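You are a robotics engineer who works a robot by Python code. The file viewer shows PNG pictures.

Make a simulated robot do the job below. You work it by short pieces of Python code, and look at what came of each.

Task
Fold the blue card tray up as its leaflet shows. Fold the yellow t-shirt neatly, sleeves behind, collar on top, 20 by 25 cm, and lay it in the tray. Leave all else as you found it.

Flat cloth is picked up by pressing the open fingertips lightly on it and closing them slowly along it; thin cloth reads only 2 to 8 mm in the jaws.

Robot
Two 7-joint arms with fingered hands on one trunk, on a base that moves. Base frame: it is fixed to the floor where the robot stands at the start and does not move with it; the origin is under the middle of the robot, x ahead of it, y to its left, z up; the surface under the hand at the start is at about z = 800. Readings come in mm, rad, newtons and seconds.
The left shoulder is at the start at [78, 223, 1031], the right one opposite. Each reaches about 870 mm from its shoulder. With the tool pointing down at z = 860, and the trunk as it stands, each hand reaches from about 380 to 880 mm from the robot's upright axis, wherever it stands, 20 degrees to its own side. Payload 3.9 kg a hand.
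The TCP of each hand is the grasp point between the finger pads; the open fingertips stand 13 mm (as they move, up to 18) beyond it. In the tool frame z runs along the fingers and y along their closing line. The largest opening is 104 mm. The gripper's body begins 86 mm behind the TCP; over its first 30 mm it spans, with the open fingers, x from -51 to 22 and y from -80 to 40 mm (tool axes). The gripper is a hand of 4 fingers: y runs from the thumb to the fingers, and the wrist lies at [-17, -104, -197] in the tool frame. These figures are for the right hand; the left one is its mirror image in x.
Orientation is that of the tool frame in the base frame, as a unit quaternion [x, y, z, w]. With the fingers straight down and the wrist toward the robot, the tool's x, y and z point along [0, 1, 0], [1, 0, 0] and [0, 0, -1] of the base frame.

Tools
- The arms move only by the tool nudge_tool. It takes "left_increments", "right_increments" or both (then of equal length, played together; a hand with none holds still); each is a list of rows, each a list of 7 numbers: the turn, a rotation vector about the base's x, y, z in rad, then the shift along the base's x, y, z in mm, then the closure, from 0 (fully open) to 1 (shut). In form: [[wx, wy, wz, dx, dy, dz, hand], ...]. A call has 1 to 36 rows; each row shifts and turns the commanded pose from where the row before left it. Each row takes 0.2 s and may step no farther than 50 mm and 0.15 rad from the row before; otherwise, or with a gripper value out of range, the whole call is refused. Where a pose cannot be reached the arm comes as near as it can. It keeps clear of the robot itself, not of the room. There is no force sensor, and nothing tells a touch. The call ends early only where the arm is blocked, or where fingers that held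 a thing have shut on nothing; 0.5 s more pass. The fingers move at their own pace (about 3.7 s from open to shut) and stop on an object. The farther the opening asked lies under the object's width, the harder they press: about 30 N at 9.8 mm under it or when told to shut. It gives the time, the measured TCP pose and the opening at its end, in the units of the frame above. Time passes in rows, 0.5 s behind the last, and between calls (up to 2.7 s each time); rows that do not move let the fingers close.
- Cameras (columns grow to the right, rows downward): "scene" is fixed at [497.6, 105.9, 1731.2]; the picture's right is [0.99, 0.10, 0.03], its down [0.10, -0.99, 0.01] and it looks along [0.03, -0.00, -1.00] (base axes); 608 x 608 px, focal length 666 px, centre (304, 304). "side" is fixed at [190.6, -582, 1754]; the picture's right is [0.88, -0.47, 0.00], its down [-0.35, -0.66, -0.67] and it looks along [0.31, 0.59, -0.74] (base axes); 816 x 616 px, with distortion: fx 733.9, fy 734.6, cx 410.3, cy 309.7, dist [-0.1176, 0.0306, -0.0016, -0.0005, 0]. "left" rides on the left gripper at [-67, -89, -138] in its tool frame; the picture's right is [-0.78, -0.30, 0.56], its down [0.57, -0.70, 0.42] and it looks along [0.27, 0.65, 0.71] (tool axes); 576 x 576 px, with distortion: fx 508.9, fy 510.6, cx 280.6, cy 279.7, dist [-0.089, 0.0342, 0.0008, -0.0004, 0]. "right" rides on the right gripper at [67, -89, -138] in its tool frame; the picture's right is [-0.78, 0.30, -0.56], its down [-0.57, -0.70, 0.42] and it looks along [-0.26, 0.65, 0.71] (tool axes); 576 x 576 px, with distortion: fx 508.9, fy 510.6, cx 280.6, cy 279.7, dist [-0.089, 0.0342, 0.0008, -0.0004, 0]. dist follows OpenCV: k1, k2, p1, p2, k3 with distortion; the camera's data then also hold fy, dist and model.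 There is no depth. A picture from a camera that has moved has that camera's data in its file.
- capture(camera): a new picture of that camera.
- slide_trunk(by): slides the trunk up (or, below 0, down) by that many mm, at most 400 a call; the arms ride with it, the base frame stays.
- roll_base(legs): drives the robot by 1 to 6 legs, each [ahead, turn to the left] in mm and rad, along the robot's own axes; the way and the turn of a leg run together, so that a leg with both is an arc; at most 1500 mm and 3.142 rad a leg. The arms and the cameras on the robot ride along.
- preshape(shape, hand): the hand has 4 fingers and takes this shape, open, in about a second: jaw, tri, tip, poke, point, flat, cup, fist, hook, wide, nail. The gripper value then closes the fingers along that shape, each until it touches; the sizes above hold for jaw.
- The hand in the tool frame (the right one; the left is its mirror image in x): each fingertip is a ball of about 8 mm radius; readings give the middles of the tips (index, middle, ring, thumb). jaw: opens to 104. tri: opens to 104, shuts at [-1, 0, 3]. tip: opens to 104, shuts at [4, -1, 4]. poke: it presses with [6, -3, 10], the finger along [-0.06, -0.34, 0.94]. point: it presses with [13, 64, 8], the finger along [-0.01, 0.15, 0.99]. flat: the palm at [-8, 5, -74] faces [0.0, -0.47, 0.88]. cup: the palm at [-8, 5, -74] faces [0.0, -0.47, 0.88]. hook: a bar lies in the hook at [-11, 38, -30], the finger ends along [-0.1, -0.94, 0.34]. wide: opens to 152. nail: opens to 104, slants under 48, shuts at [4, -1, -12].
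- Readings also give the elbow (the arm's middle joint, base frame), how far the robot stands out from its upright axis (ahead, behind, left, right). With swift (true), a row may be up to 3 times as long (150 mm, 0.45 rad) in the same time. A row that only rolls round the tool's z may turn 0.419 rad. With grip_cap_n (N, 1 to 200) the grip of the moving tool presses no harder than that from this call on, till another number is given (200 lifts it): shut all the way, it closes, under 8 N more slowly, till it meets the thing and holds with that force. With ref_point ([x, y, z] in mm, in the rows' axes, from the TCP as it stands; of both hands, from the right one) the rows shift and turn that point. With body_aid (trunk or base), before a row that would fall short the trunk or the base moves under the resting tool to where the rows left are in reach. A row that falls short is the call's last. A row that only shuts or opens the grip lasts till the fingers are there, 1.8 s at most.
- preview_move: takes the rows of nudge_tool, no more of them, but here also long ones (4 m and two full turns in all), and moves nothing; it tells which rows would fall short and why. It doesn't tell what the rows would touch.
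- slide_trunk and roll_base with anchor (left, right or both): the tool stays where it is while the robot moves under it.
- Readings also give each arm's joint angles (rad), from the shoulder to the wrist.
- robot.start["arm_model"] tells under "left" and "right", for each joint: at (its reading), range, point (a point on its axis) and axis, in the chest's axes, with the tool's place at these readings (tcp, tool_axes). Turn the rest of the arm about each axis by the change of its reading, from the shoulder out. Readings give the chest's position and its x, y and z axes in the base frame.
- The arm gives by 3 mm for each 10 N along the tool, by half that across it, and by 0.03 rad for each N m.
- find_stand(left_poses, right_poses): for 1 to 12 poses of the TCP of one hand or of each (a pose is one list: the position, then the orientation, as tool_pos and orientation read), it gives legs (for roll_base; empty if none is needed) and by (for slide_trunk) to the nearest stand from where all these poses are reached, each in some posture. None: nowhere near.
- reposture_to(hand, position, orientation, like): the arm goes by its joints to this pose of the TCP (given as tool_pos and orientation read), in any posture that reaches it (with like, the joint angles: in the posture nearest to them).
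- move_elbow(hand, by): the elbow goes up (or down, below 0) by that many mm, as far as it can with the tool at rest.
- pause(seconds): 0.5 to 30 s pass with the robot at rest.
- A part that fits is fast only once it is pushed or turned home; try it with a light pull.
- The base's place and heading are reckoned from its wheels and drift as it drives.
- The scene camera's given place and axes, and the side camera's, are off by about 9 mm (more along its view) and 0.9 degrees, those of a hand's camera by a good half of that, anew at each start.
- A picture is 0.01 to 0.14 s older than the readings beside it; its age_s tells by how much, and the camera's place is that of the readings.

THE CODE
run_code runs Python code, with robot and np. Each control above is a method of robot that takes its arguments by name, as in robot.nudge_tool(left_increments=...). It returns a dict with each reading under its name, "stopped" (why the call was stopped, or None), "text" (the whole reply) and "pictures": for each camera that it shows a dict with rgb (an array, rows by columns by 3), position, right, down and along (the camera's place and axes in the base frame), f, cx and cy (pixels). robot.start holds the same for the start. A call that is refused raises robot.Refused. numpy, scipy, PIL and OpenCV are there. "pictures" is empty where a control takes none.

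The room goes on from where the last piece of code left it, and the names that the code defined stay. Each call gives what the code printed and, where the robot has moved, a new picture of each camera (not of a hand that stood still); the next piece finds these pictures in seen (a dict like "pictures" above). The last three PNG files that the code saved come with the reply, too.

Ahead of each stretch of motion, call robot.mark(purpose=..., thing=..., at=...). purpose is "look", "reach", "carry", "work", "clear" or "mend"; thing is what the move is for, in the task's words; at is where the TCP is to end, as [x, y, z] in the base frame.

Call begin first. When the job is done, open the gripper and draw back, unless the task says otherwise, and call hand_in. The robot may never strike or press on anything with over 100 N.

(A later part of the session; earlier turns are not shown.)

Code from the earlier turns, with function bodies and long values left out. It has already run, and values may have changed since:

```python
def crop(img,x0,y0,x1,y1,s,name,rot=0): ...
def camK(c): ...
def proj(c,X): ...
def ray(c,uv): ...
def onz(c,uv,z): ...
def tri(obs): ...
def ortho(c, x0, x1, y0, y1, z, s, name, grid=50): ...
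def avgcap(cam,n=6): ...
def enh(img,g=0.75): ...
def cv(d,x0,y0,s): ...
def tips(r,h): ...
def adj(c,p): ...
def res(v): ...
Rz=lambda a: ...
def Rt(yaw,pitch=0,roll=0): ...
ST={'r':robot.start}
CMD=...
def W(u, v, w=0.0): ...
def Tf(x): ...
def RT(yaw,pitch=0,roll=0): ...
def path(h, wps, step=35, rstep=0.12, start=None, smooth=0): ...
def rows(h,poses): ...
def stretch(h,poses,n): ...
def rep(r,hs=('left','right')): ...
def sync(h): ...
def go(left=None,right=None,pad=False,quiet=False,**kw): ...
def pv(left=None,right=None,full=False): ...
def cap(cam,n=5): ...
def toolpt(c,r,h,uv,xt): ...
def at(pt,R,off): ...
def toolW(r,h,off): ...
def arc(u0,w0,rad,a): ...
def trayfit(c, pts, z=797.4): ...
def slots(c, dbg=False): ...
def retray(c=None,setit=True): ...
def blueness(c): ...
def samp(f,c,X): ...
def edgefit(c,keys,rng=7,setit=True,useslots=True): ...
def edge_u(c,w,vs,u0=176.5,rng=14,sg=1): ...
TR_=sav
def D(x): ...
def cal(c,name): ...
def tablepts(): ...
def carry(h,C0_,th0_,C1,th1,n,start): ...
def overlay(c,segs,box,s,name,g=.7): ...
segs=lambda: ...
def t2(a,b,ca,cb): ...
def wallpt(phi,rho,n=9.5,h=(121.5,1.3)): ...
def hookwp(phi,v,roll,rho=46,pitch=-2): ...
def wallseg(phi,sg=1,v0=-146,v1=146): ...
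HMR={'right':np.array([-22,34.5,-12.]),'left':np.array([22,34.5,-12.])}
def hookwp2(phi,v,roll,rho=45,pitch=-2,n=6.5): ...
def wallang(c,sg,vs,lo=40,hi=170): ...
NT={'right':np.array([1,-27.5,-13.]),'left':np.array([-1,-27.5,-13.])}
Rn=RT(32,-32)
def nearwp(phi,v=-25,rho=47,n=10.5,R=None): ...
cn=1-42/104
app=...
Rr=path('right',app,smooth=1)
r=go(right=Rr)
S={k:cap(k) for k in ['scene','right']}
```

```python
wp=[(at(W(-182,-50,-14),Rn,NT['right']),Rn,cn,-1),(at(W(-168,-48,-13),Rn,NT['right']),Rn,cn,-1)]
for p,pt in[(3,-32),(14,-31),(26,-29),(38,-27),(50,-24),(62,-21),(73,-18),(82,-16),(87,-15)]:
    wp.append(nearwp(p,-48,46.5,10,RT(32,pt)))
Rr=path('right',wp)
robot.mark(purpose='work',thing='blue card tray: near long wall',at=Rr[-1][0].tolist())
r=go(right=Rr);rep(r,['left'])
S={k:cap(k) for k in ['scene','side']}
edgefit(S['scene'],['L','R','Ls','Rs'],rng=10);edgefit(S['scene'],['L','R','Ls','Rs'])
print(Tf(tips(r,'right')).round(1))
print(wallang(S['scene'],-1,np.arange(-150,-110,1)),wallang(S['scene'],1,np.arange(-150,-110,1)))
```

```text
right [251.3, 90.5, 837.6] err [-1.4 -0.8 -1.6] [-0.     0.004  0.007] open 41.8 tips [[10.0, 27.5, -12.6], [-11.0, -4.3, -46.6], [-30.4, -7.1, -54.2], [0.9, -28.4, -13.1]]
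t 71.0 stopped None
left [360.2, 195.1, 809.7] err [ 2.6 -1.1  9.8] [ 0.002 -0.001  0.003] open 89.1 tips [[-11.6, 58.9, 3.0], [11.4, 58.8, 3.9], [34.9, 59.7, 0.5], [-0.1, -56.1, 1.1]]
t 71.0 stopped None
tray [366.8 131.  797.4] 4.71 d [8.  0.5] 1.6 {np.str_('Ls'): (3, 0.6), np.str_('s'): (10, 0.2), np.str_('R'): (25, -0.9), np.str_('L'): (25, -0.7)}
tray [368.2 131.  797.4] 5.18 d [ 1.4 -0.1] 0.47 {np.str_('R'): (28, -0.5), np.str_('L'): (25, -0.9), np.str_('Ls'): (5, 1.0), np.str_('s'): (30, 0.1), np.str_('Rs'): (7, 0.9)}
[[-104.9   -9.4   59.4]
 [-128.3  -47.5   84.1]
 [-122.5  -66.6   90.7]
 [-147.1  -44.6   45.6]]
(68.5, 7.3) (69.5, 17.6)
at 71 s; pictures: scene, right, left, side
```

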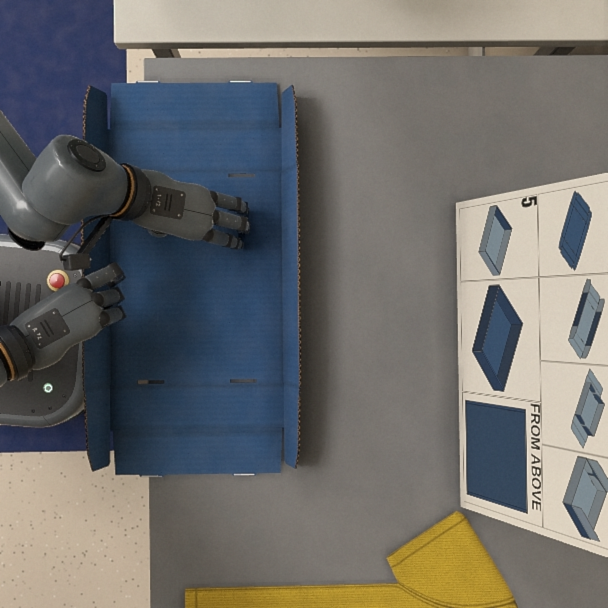

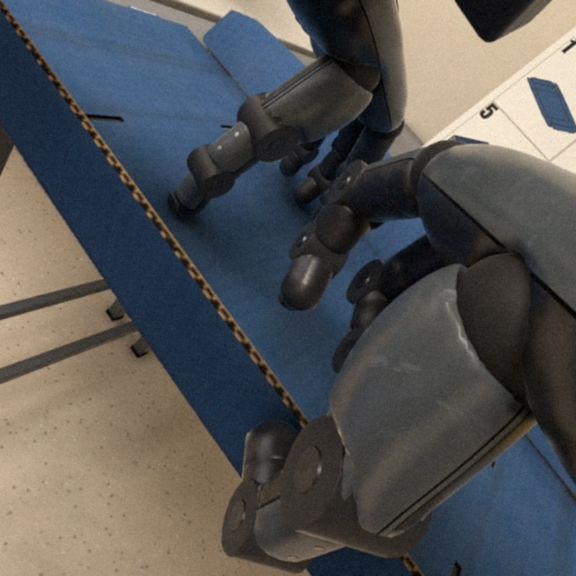

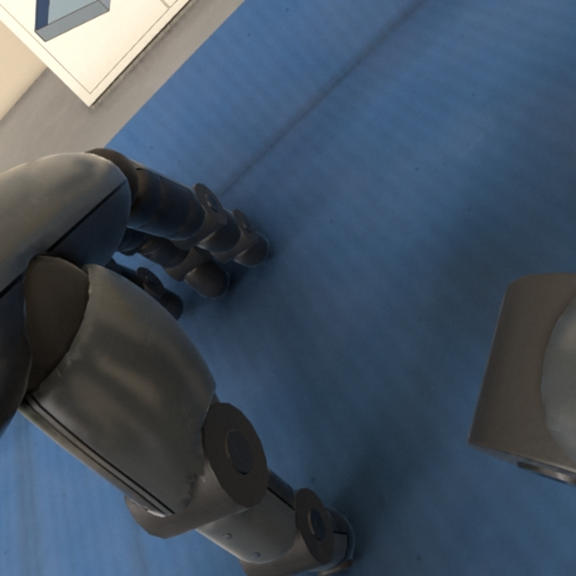

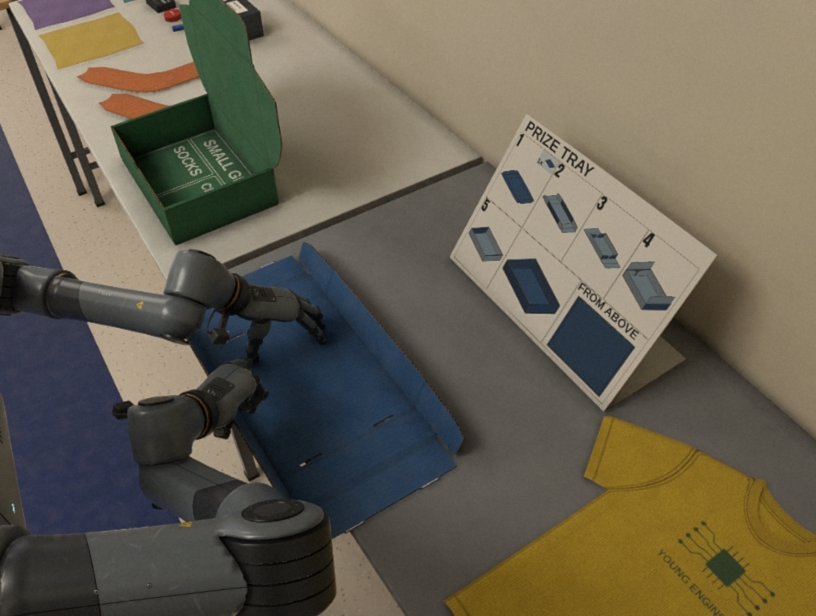

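```python
def earpt(sg,e,psi,s=80,h=34,n=10,phi=69):
    f=np.radians(phi);p=np.radians(psi)
    a=np.array([sg*np.cos(f),0,np.sin(f)]);ni=np.array([-sg*np.sin(f),0,np.cos(f)]);ev=np.array([0,e,0.])
    return np.array([sg*121.5,e*147,1.3])+h*a+s*(np.cos(p)*ev+np.sin(p)*ni)+n*(np.sin(p)*ev-np.cos(p)*ni)
NX={'right':np.array([10,27.5,-12.6]),'left':np.array([-10,27.5,-12.6])}
def twp(h,p,R,off,n=-1,c=None): return (at(W(*p),R,off[h]),R,cn if c is None else c,n)
h='right'
wp=[twp(h,(-160,-60,44),RT(31,-18),NT),twp(h,(-163,-205,36),RT(25,-30),NT,-4),twp(h,(-155,-226,30),RT(25,-30),NT)]
for psi in(5,20,35,50,64,76,84): wp.append(twp(h,earpt(-1,-1,psi),RT(25+psi*.33,-30),NT))
pe=earpt(-1,-1,66,n=22)
wp+=[twp(h,pe+[0,-4,4],RT(50,-28),NT,-2),twp(h,pe+[5,-12,45],RT(42,-18),NT,-2)]
Rr=path(h,wp)
st=Rr[-1]
wp2=[twp(h,(90,-215,118),RT(18,8),NX,-4),twp(h,(158,-227,80),RT(2,26),NX,-3),twp(h,(160,-227,34),RT(0,28),NX,-2)]
for psi in(5,20,35,50,64,76,84): wp2.append(twp(h,earpt(1,-1,psi),RT(-psi*.1,28),NX))
pe=earpt(1,-1,66,n=22)
wp2+=[twp(h,pe+[0,-4,4],RT(-5,28),NX,-2),twp(h,pe+[0,-6,50],RT(0,22),NX,-2)]
Rr2=path(h,wp2,start=st)
pv(right=Rr+Rr2)
pl=CMD['left'][0]+[0,0,4]
robot.mark(purpose='work',thing='blue card tray: near right ear',at=Rr[-1][0].tolist())
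r=go(path('left',[(pl,None,0,-3)]),Rr,pad=True)
S={k:cap(k) for k in ['scene','side']}
edgefit(S['scene'],['L','R','Ls','Rs'])
def earseg(sg,e,psi,phi=69): return [W(*earpt(sg,e,psi,s,h,0,phi)) for s,h in[(0,0),(0,54),(84,47.5),(108,38),(108,0),(0,0)]]
overlay(S['scene'],[earseg(-1,-1,69)],(60,330,330,520),4,'a.png')
```

```text
every row is in reach
right fingertips at the last pose, as now bent (base frame): [[461.0, -67.0, 902.0], [447.0, -90.0, 946.0], [449.0, -109.0, 954.0], [409.0, -82.0, 925.0]]
left [358.4, 194.9, 809.5] err [ 0.8 -1.3  5.6] [-0.001  0.002 -0.001] open 90.2 tips [[-11.6, 58.9, 3.0], [11.0, 59.9, 3.5], [34.9, 59.7, 0.5], [-1.1, -53.8, 1.9]]
right [340.8, -64.6, 894.9] err [ 0.8 -0.1  0.3] [-0.003  0.001  0.003] open 42.3 tips [[10.0, 27.5, -12.6], [-11.0, -4.3, -46.6], [-30.4, -7.1, -54.2], [-0.2, -30.1, -13.0]]
t 79.6 stopped None
tray [368.3 130.6 797.4] 5.42 d [ 0.1 -0.5] 0.24 {np.str_('R'): (23, -0.3), np.str_('L'): (25, -1.3), np.str_('Ls'): (4, 0.3), np.str_('s'): (30, 0.0), np.str_('Rs'): (2, 0.1)}
at 80 s; pictures: scene, right, side, a.png
```

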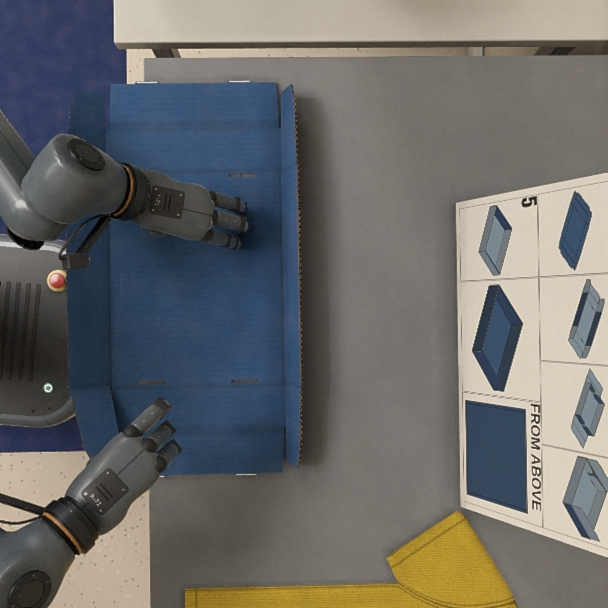

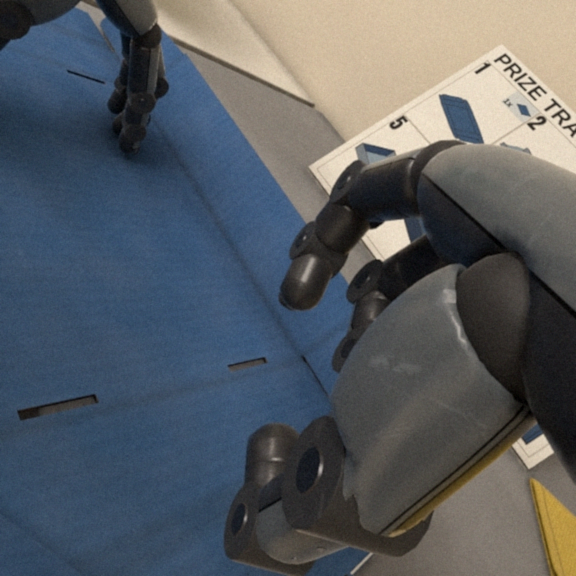

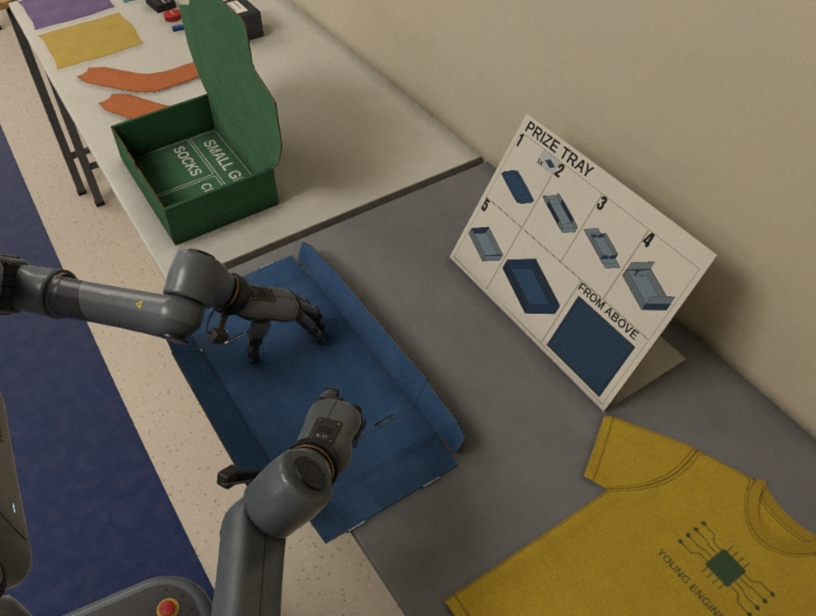

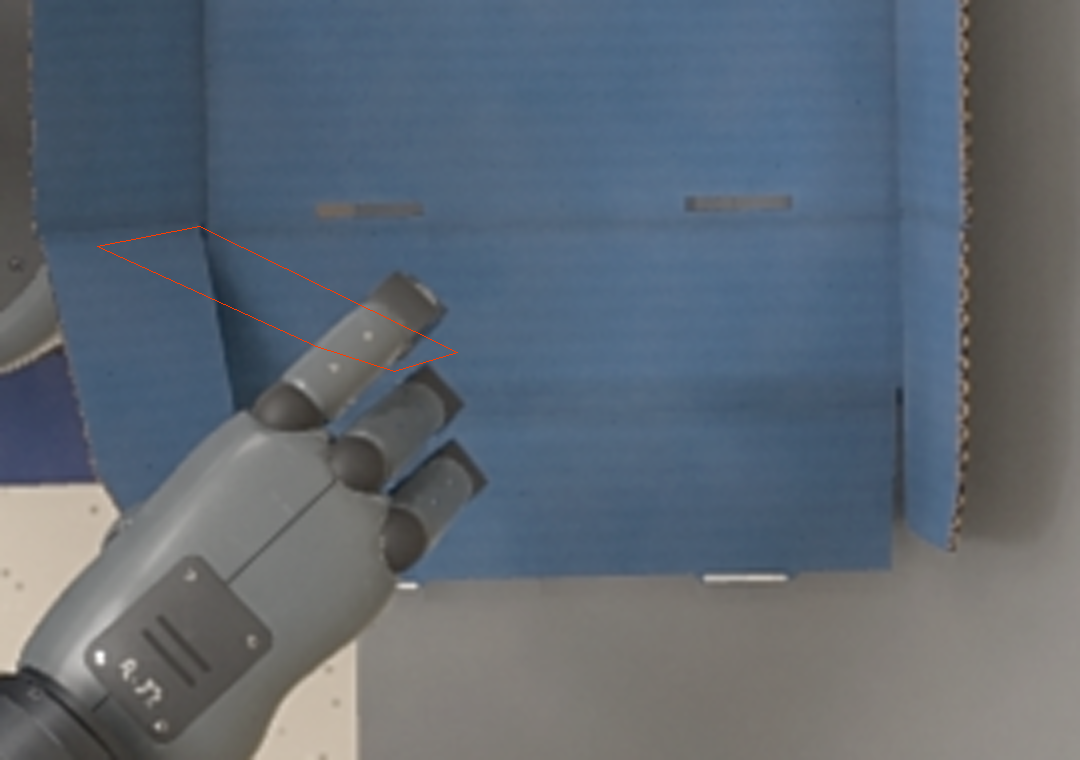

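```python
print(wallang(S['scene'],-1,np.arange(-140,-10,1)))
Rl=RT(-58,-1)
pl=Tf(CMD['left'][0])
L=path('left',[(W(pl[0],pl[1],24),None,0,-1),(W(8,14,26),Rl,0,-7),(W(8,14,15),Rl,0,-1),(W(8,14,0.5),Rl,0,-3)])
h='right'
Rn=RT(32,-28)
wp=[twp(h,(-130,-150,95),RT(36,-24),NT,-3),twp(h,(-180,-70,70),Rn,NT,-4),twp(h,(-182,-28,34),Rn,NT,-3),twp(h,(-170,-22,28),Rn,NT,-2)]
Rr=path(h,wp,smooth=1)
wp=[nearwp(p,-20,45,10,RT(32,pt)) for p,pt in[(50,-27),(62,-24),(74,-21),(85,-18),(95,-15),(103,-12),(108,-10)]]
Rr2=path(h,wp,start=Rr[-1])
pv(L+[L[-1]]*7,Rr+Rr2)
robot.mark(purpose='mend',thing='blue card tray: near long wall',at=Rr2[-1][0].tolist())
r=go(L,Rr+Rr2,pad=True)
S={k:cap(k) for k in ['scene','side']}
edgefit(S['scene'],['L','R','Ls','Rs'],rng=12);edgefit(S['scene'],['L','R','Ls','Rs'])
print(Tf(tips(r,'right')).round(1))
print(wallang(S['scene'],-1,np.arange(-150,-110,1)),wallang(S['scene'],1,np.arange(-150,-110,1)))
```

```text
(106.0, 3.0)
every row is in reach
left fingertips at the last pose, as now bent (base frame): [[402.0, 91.0, 795.0], [421.0, 103.0, 795.0], [439.0, 119.0, 797.0], [341.0, 188.0, 794.0]]
right fingertips at the last pose, as now bent (base frame): [[293.0, 140.0, 853.0], [276.0, 101.0, 881.0], [284.0, 83.0, 889.0], [253.0, 97.0, 844.0]]
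left [376.8, 144.3, 807.5] err [ 1.8 -1.   9.6] [-0.001 -0.014 -0.012] open 93.2 tips [[-11.6, 58.9, 3.0], [11.5, 60.3, 2.6], [34.9, 59.7, 0.5], [0.1, -61.0, 1.9]]
right [278.9, 116.3, 836.4] err [ 1.4 -0.3 -0.2] [-0.001 -0.001  0.   ] open 42.3 tips [[10.0, 27.5, -12.6], [-11.0, -4.3, -46.6], [-30.4, -7.1, -54.2], [1.2, -30.1, -13.4]]
t 86.9 stopped None
tray [379.1 132.6 797.4] 2.38 d [10.9  1.1] -3.05 {np.str_('s'): (10, 0.0), np.str_('Rs'): (7, 0.5), np.str_('R'): (28, -0.5), np.str_('L'): (24, -1.8)}
tray [378.5 132.4 797.4] 2.41 d [-0.6 -0.2] 0.03 {np.str_('R'): (29, -0.4), np.str_('L'): (29, -0.7), np.str_('Ls'): (10, 1.0), np.str_('s'): (30, 0.3), np.str_('Rs'): (7, 0.3)}
[[ -85.6   10.6   56.2]
 [-104.   -28.    84.2]
 [ -96.2  -46.2   91.2]
 [-127.1  -29.3   47. ]]
(106.5, 2.1) (68.0, 16.9)
at 87 s; pictures: scene, right, left, side
```

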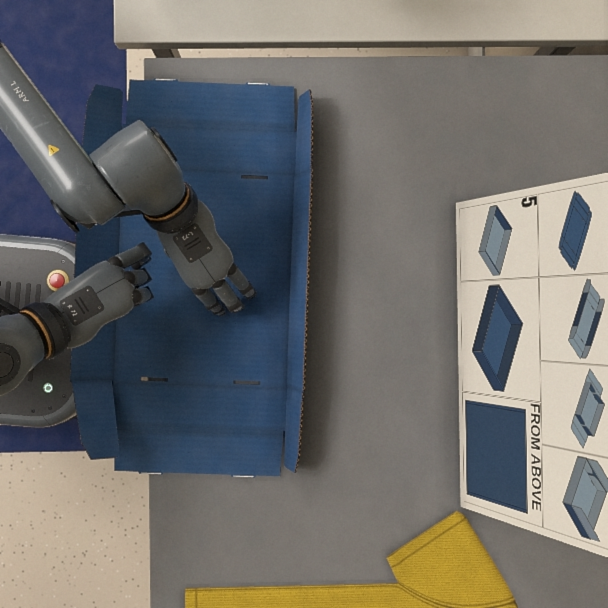

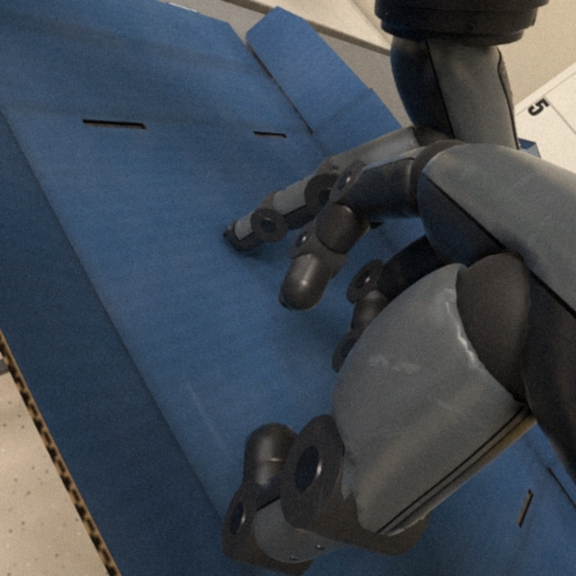

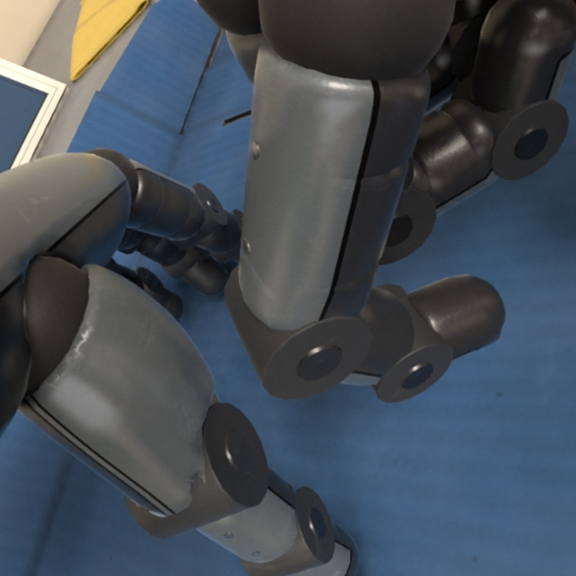

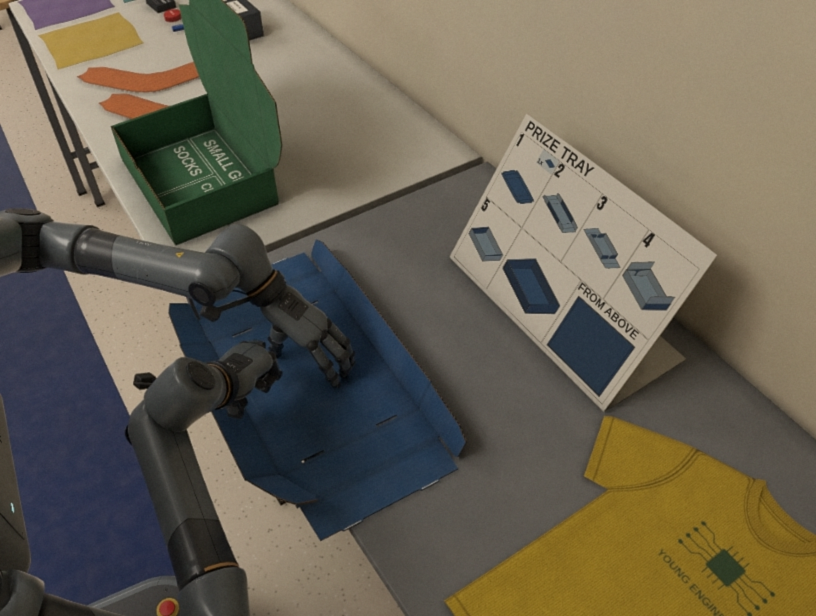

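```python
overlay(S['scene'],[wallseg(p,-1,-146,-110) for p in(20,30,40,50,60,70)]+[wallseg(p,-1,110,146) for p in(20,30,40,50,60,70)]+[[W(-121.5,-146),W(-121.5,146)]],(40,70,200,490),3,'a.png')
overlay(S['side'],[wallseg(p,-1,-146,-110) for p in(20,30,40,50,60,70)]+[[W(-121.5,-146),W(-121.5,146)]],(150,280,350,550),4,'b.png')
c=S['right']
for px in[(0,337),(50,455),(105,572)]:
    p,v=ray(c,[px]);p=Tf(p);v=Tf(v[0]+TR_['C'])
    A=v[0]**2+v[2]**2;B=2*((p[0]+121.5)*v[0]+(p[2]-2)*v[2]);Cq=(p[0]+121.5)**2+(p[2]-2)**2-55.5**2
    for t in np.roots([A,B,Cq]):
        x=p+v*t.real;print(x.round(1),np.degrees(np.arctan2(x[2]-2,-x[0]-121.5)).round(1),end=' | ')
    print()
```

```text
Traceback (most recent call last):
  File "code45", line 4, in <module>
    c=S['right']
      ~^^^^^^^^^
KeyError: 'right'
at 87 s; pictures: a.png, b.png
```

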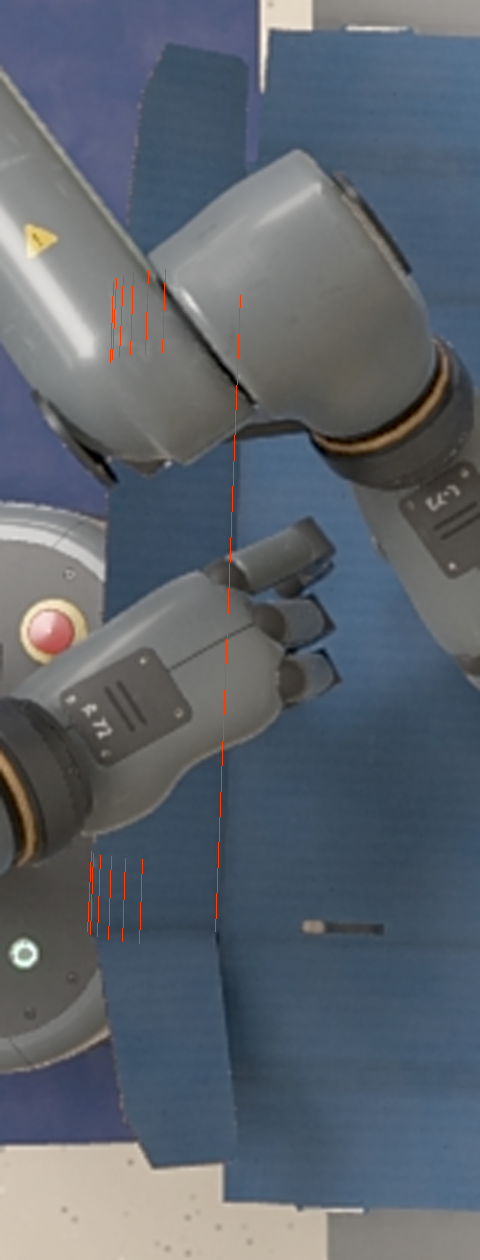

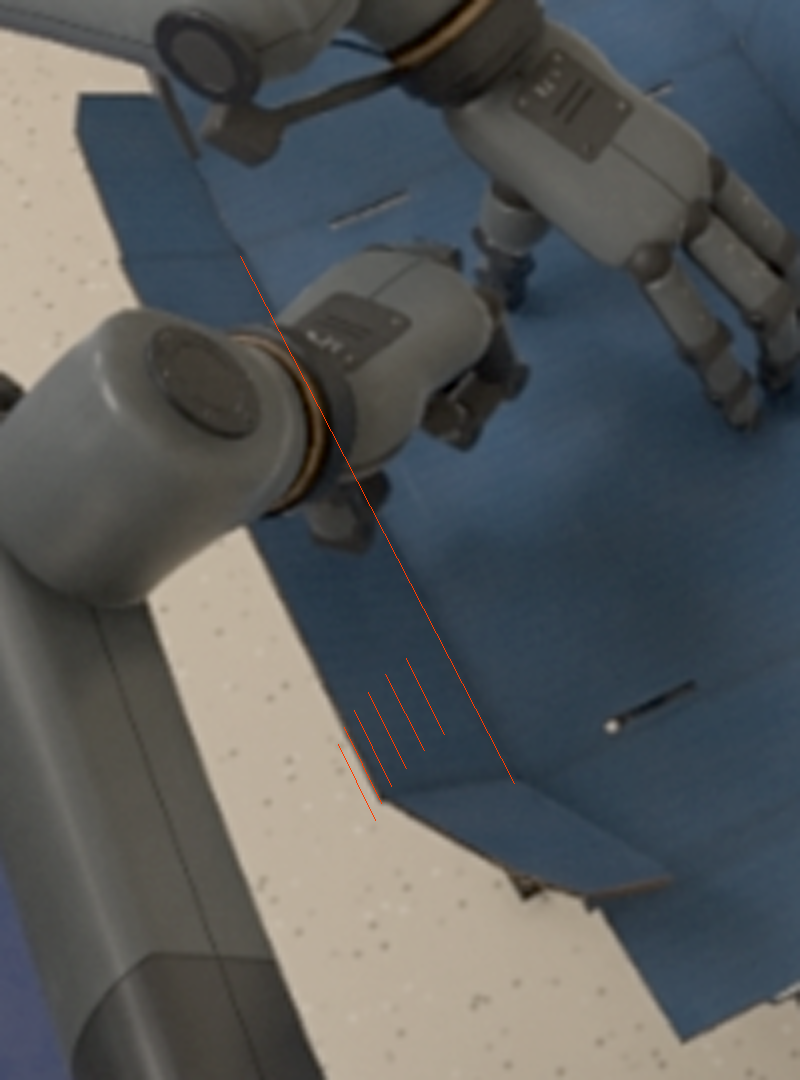

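```python
h='right'
Rn=RT(32,-32)
wp=[twp(h,(-165,-33,56),RT(32,-20),NT,-2),twp(h,(-193,-36,45),RT(32,-28),NT,-2),twp(h,(-194,-36,12),Rn,NT,-2),twp(h,(-178,-33,11),Rn,NT,-1),twp(h,(-167,-32,13),Rn,NT,-1)]
wp+=[nearwp(p,-32,45,10,RT(32,pt)) for p,pt in[(36,-31),(48,-28),(60,-25),(72,-22),(84,-19),(95,-16),(105,-13)]]
Rr=path(h,wp)
robot.mark(purpose='mend',thing='blue card tray: near long wall',at=Rr[-1][0].tolist())
r=go(right=Rr);rep(r,['left'])
S={k:cap(k) for k in ['scene','side']}
edgefit(S['scene'],['L','R','Ls','Rs'],rng=12);edgefit(S['scene'],['L','R','Ls','Rs'])
print(Tf(tips(r,'right')).round(1))
print(wallang(S['scene'],-1,np.arange(-150,-110,1)),wallang(S['scene'],1,np.arange(-150,-110,1)))
overlay(S['side'],[wallseg(p,-1,-146,-110) for p in(70,80,90,100,110)]+[[W(-121.5,-146),W(-121.5,146)]],(170,280,370,550),4,'b.png')
```

```text
right [282.5, 110.4, 836.2] err [-3.1 -1.  -2.1] [-0.006  0.007  0.001] open 42.5 tips [[10.0, 27.5, -12.6], [-11.0, -4.3, -46.6], [-30.4, -7.1, -54.2], [1.6, -30.6, -12.8]]
t 90.6 stopped None
left [378.3, 144.7, 808.4] err [ 3.3 -0.6 10.5] [ 0.005 -0.014 -0.008] open 91.4 tips [[-11.6, 58.9, 3.0], [10.5, 59.5, 3.1], [34.9, 59.7, 0.5], [1.3, -57.0, 1.2]]
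t 90.6 stopped None
tray [384.6 132.  797.4] 3.43 d [ 6.  -0.7] 1.02 {np.str_('Ls'): (9, 0.6), np.str_('s'): (30, 0.1), np.str_('R'): (27, -0.3), np.str_('L'): (29, -0.8)}
tray [384.8 132.1 797.4] 3.45 d [0.2 0.2] 0.01 {np.str_('R'): (29, -0.2), np.str_('L'): (29, -0.6), np.str_('Ls'): (11, 0.9), np.str_('s'): (30, 0.2), np.str_('Rs'): (10, 0.6)}
[[ -87.9    5.5   57. ]
 [-110.   -32.3   83.4]
 [-103.7  -51.2   90.2]
 [-132.2  -31.    44.7]]
(94.0, 8.4) (68.0, 14.8)
at 91 s; pictures: scene, right, side, b.png
```

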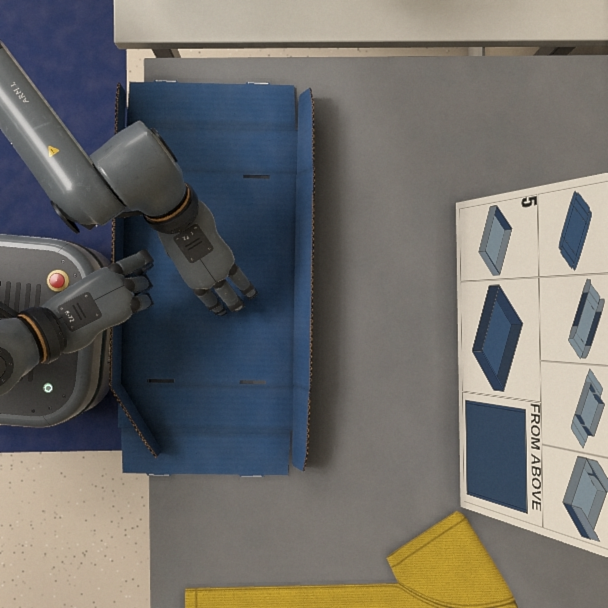

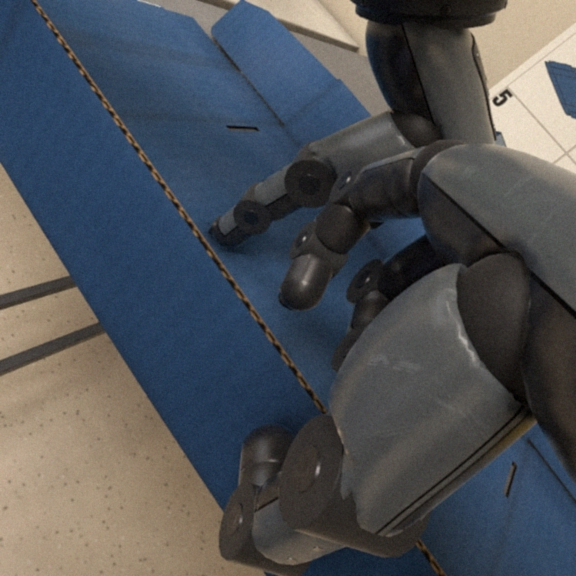

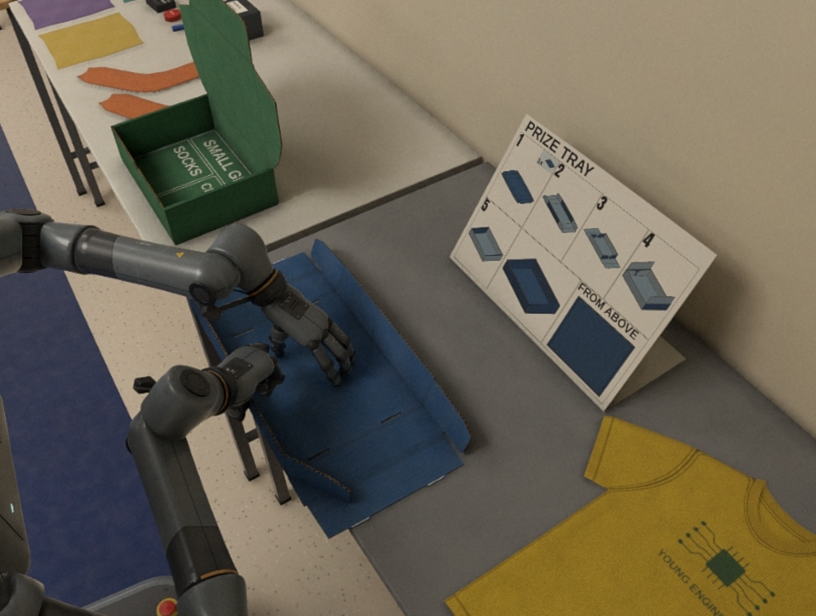

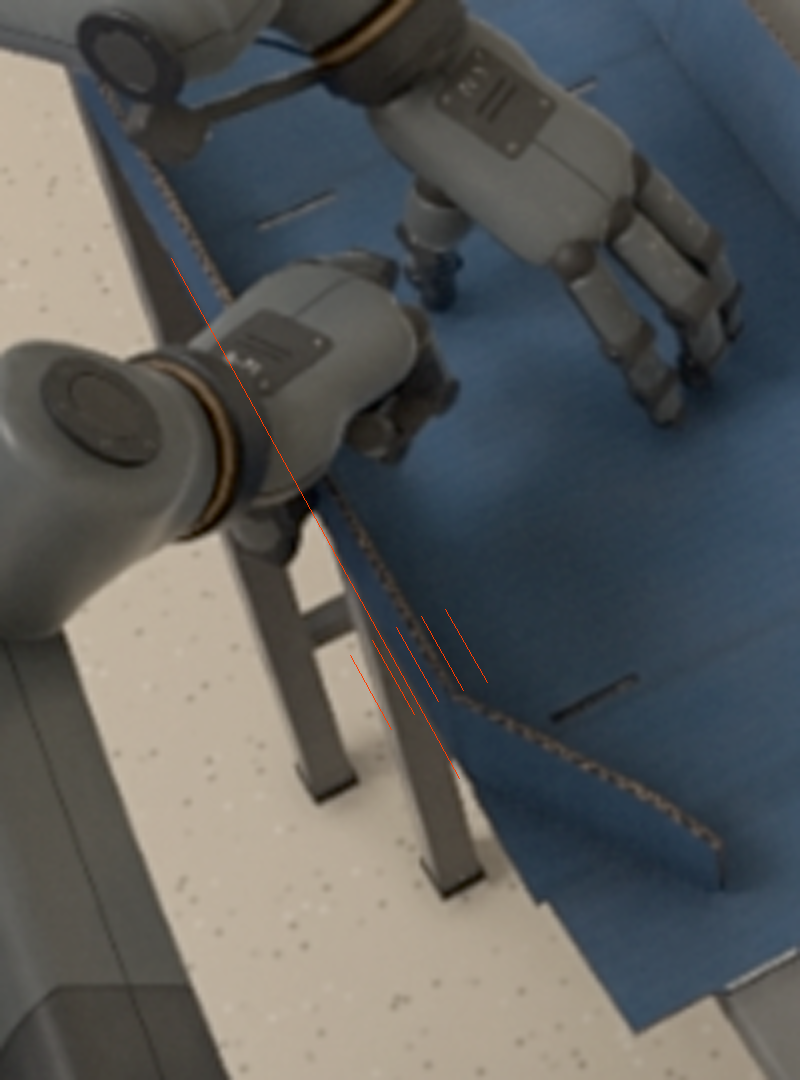

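```python
wp=[nearwp(p,-32,45,n,RT(32,pt)) for p,pt,n in[(84,-17,10),(68,-21,11),(54,-24,14),(48,-26,19)]]
Rr=path(h,wp)
robot.mark(purpose='clear',thing='blue card tray: near long wall',at=Rr[-1][0].tolist())
r=go(right=Rr)
S={k:cap(k) for k in ['scene','side']}
edgefit(S['scene'],['L','R','Ls','Rs'])
print(Tf(tips(r,'right')).round(1))
print(wallang(S['scene'],-1,np.arange(-150,-110,1)),wallang(S['scene'],1,np.arange(-150,-110,1)))
overlay(S['side'],[wallseg(p,-1,-146,-110) for p in(40,50,60,70)]+[[W(-121.5,-146),W(-121.5,146)]],(170,280,370,550),4,'b.png')
```

```text
right [247.5, 106.6, 819.4] err [ 0.9 -0.5 -0.4] [-0.01   0.004  0.003] open 42.5 tips [[10.0, 27.5, -12.6], [-11.0, -4.3, -46.6], [-30.4, -7.1, -54.2], [0.0, -28.4, -13.8]]
t 92.2 stopped None
tray [386.1 132.  797.4] 3.88 d [ 1.3 -0.3] 0.44 {np.str_('R'): (28, -0.4), np.str_('L'): (29, -0.8), np.str_('Ls'): (12, 1.3), np.str_('s'): (30, -0.0), np.str_('Rs'): (6, 0.9)}
[[-128.8    2.9   45.2]
 [-154.6  -37.7   62.3]
 [-149.4  -57.2   68. ]
 [-166.8  -32.6   22.2]]
(41.0, 3.2) (68.5, 17.3)
at 92 s; pictures: scene, right, side, b.png
```

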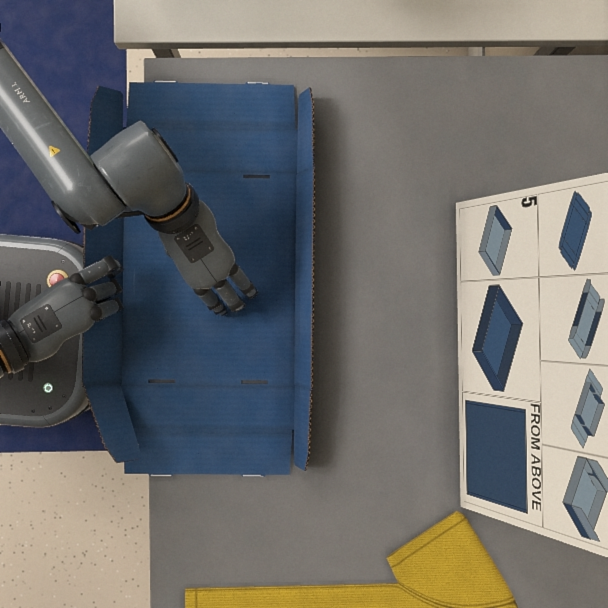

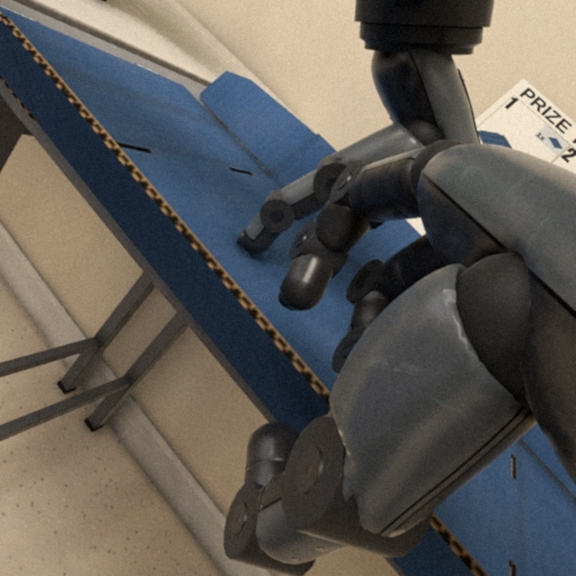

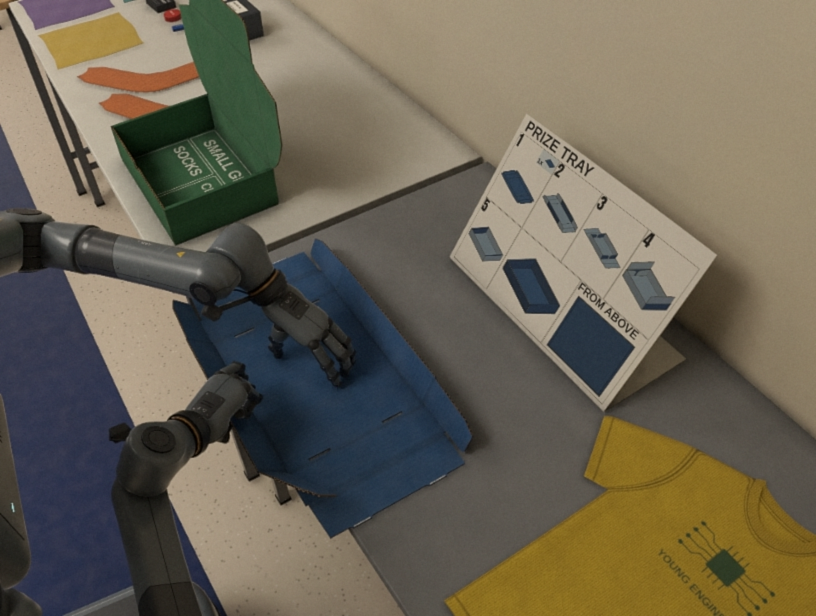

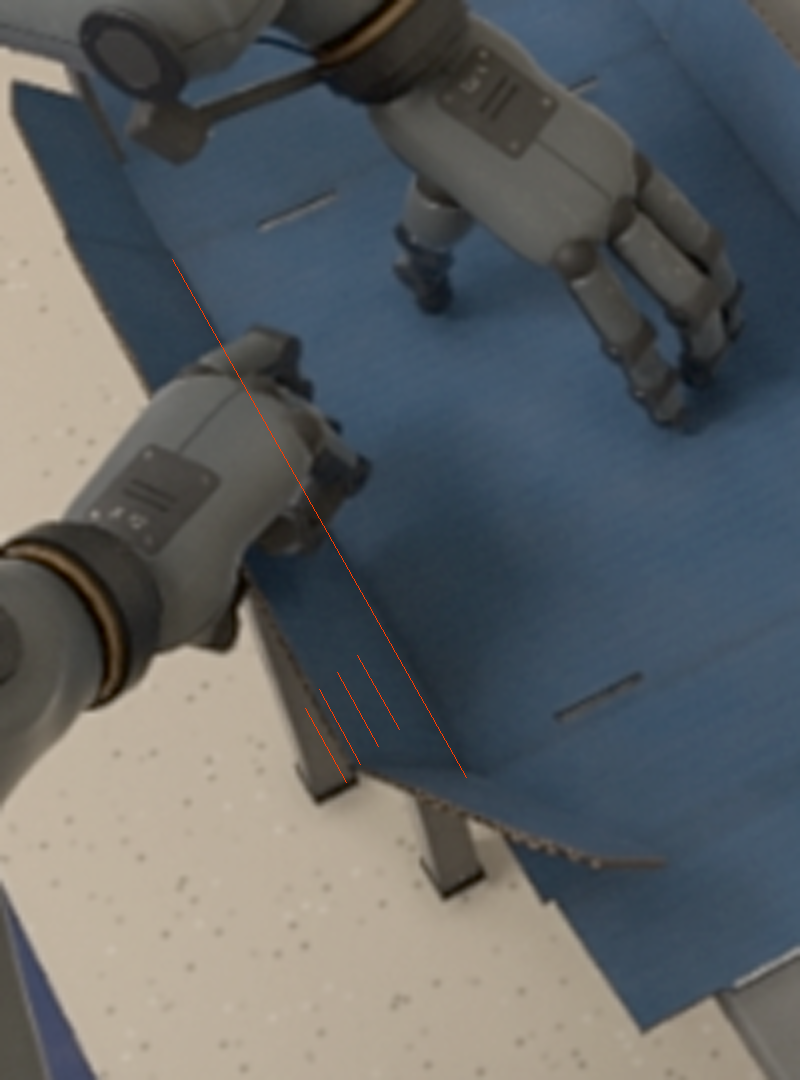

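```python
h='right'
Re=RT(8,28)
ep=lambda psi,n=-10,hh=26: earpt(-1,-1,psi,82,hh,n,47)
wp=[twp(h,(-188,-40,26),RT(30,-24),NT,-1),twp(h,(-186,-70,82),RT(26,-14),NT,-2),twp(h,ep(32,-32)+[0,0,32],RT(10,22),NX,-5),twp(h,ep(32,-22),Re,NX,-2)]
wp+=[twp(h,ep(p),Re,NX,-1) for p in(28,14,0,-14,-26,-36)]
wp+=[twp(h,ep(p),Re,NX,-1) for p in(-20,0)]+[twp(h,ep(14,-18)+[0,0,6],Re,NX,-1),twp(h,ep(14,-22)+[0,10,50],RT(14,16),NX,-2)]
Rr=path(h,wp)
t=pv(right=Rr)['text']
if t.startswith('every'):
    robot.mark(purpose='mend',thing='blue card tray: near right ear',at=Rr[-1][0].tolist())
    r=go(right=Rr)
    S={k:cap(k) for k in ['scene','side']}
    edgefit(S['scene'],['L','R','Ls','Rs'])
    overlay(S['side'],[earseg(-1,-1,0,47),earseg(-1,-1,30,47)],(200,400,400,570),5,'b.png')
```

```text
every row is in reach
right fingertips at the last pose, as now bent (base frame): [[292.0, -86.0, 895.0], [279.0, -113.0, 936.0], [284.0, -131.0, 945.0], [243.0, -113.0, 912.0]]
right [266.3, -105.6, 890.9] err [ 0.2 -0.7 -0.4] [-0.003  0.003  0.007] open 42.5 tips [[10.0, 27.5, -12.6], [-11.0, -4.3, -46.6], [-30.4, -7.1, -54.2], [-0.1, -30.5, -14.0]]
t 99.3 stopped None
tray [385.4 131.8 797.4] 3.97 d [-0.7 -0.1] 0.09 {np.str_('R'): (28, -0.6), np.str_('L'): (29, -0.9), np.str_('Ls'): (12, 0.7), np.str_('s'): (30, -0.1), np.str_('Rs'): (6, 0.5)}
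at 99 s; pictures: scene, right, side, b.png
```

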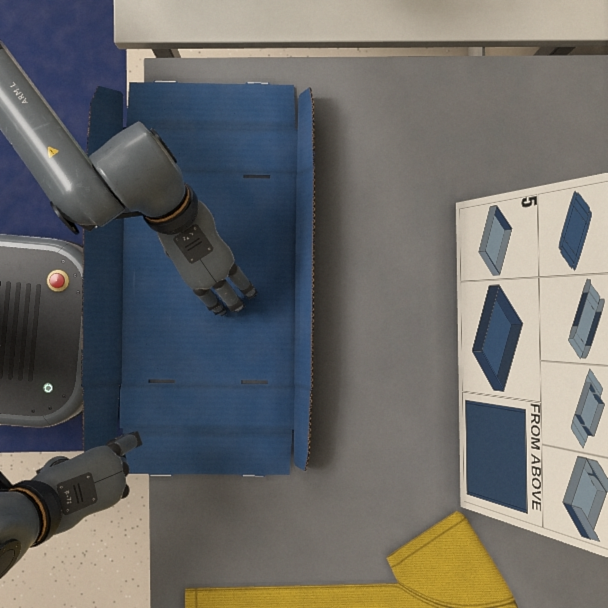

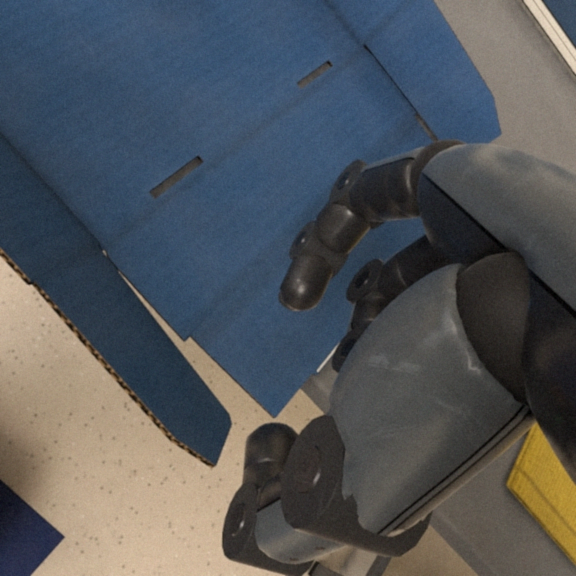

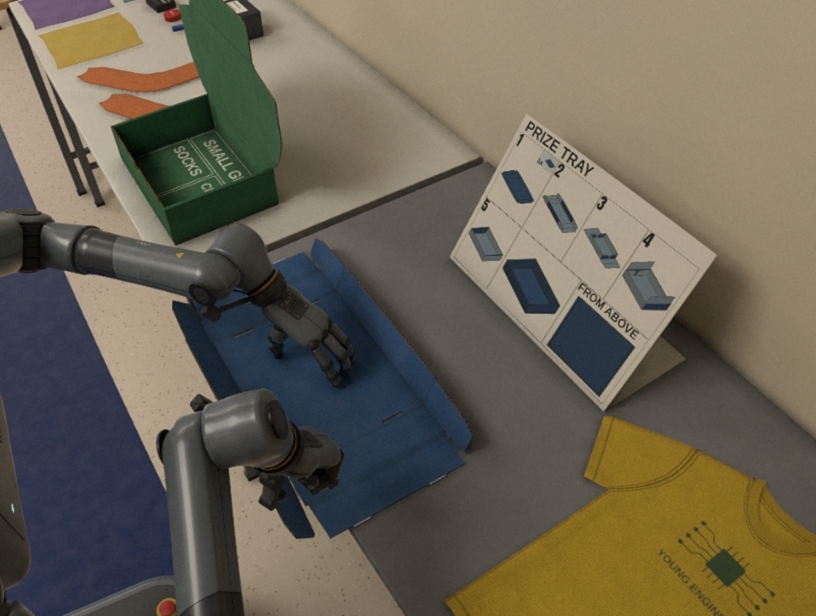

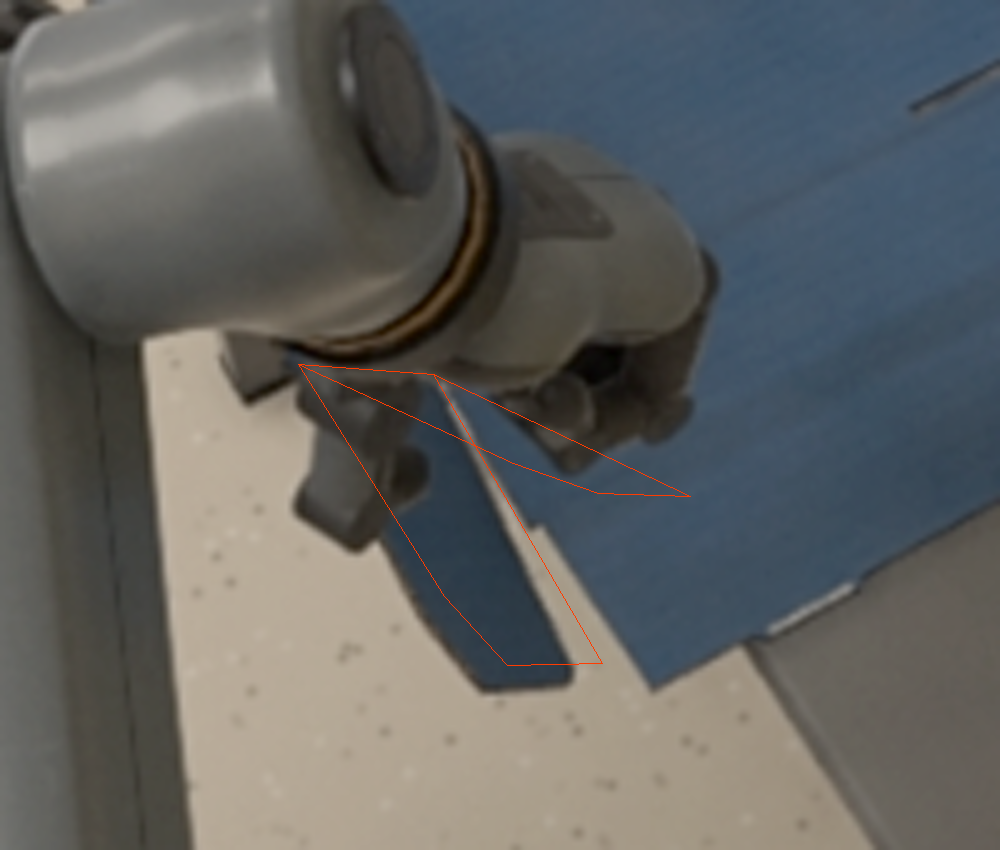

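```python
def handsph(h,shape,op=104):
    Sx=[]
    def chain(pts):
        for (a,ra),(b,rb) in zip(pts[:-1],pts[1:]):
            for t in(0,.33,.66,1): Sx.append(list(np.array(a)*(1-t)+np.array(b)*t)+[ra*(1-t)+rb*t])
    k=(104-op)/2
    for x in(12,-11,-35):
        if shape=='jaw': chain([((x,22,-73),11),((x,45.5-k*.1,-35),10),((x,52-k*.55,-13),9.5),((x,60-k,3),8.5)])
        elif shape=='hook': chain([((x,22,-73),11),((x,60,-45),10),((x,52,-20),9.5),((x,34,-13),8.5)])
        elif x==12: chain([((x,22,-73),11),((x,56,-40),10),((10,43,-18),9.5),((10,27,-12.6),9)])
        else: chain([((x,22,-73),11),((x,32,-35),10),((x,10,-33),9.5),((x,-5,-50),8.5)])
    if shape=='jaw': chain([((5,-40,-85),18),((0,-37,-41),12),((0,-52.7+k*.55,-14.6),10),((0,-60+k,1),9)])
    elif shape=='hook': chain([((10,-35,-90),18),((38,10,-65),12),((46,32,-52),10),((50,48,-42),9)])
    else: chain([((5,-40,-85),18),((0,-44,-49),12),((0,-51.5,-23),10),((0,-28,-13),9)])
    for x in(-32,-12,7):
        for y,z in((8,-85),(-15,-103),(-38,-120)): Sx.append([x,y,z,19])
    Sx+=[[-17,-65,-143,37],[-17,-104,-197,55],[67,-92,-142,20],[40,-80,-146,8]]
    Sx=np.array(Sx,float)
    if h=='left': Sx[:,0]*=-1
    return Sx
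def wsph(pose,Sx): return pose[0]+Sx[:,:3]@pose[1].T,Sx[:,3]
def clear(L,Rr,sl,sr):
    n=max(len(L),len(Rr));L=L+[L[-1]]*(n-len(L));Rr=Rr+[Rr[-1]]*(n-len(Rr));o=[]
    for a,b in zip(L,Rr):
        A,ra=wsph(a,handsph('left',sl,104*(1-a[2])));B,rb=wsph(b,handsph('right',sr,104*(1-b[2])))
        o.append(int((np.linalg.norm(A[:,None]-B[None],axis=2)-ra[:,None]-rb[None]).min()))
    return o
h='right';Rn=RT(32,-30)
wp=[twp(h,(-185,-130,80),RT(24,-10),NT,-3),twp(h,(-187,-60,42),RT(32,-26),NT,-3),twp(h,(-180,-45,22),Rn,NT,-1),twp(h,(-168,-42,22),Rn,NT,-1)]
prof=[(50,-42,32,-27),(64,-42,32,-24),(78,-42,32,-21),(92,-42,32,-18),(106,-44,32,-15),(119,-52,30,-14),(131,-66,26,-14),(143,-82,22,-14),(154,-95,18,-14),(164,-102,16,-14),(173,-104,16,-14),(180,-104,16,-14)]
wp+=[nearwp(p,v,44,10,RT(y,pt)) for p,v,y,pt in prof]
Rr=path(h,wp)
r=ST['r'];Lm=[[np.array(r['left_tool_pos']),CMD['left'][1],0]]
print(clear(Lm,Rr,'jaw','nail'));pv(right=Rr)
```

```text
[164, 150, 136, 124, 116, 94, 75, 60, 60, 56, 52, 48, 40, 29, 19, 13, 11, 17, 25, 29, 28, 26]
every row is in reach
right fingertips at the last pose, as now bent (base frame): [[364.0, 49.0, 821.0], [334.0, 16.0, 846.0], [336.0, -3.0, 853.0], [314.0, 20.0, 808.0]]
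at 101 s; pictures: scene, side
```

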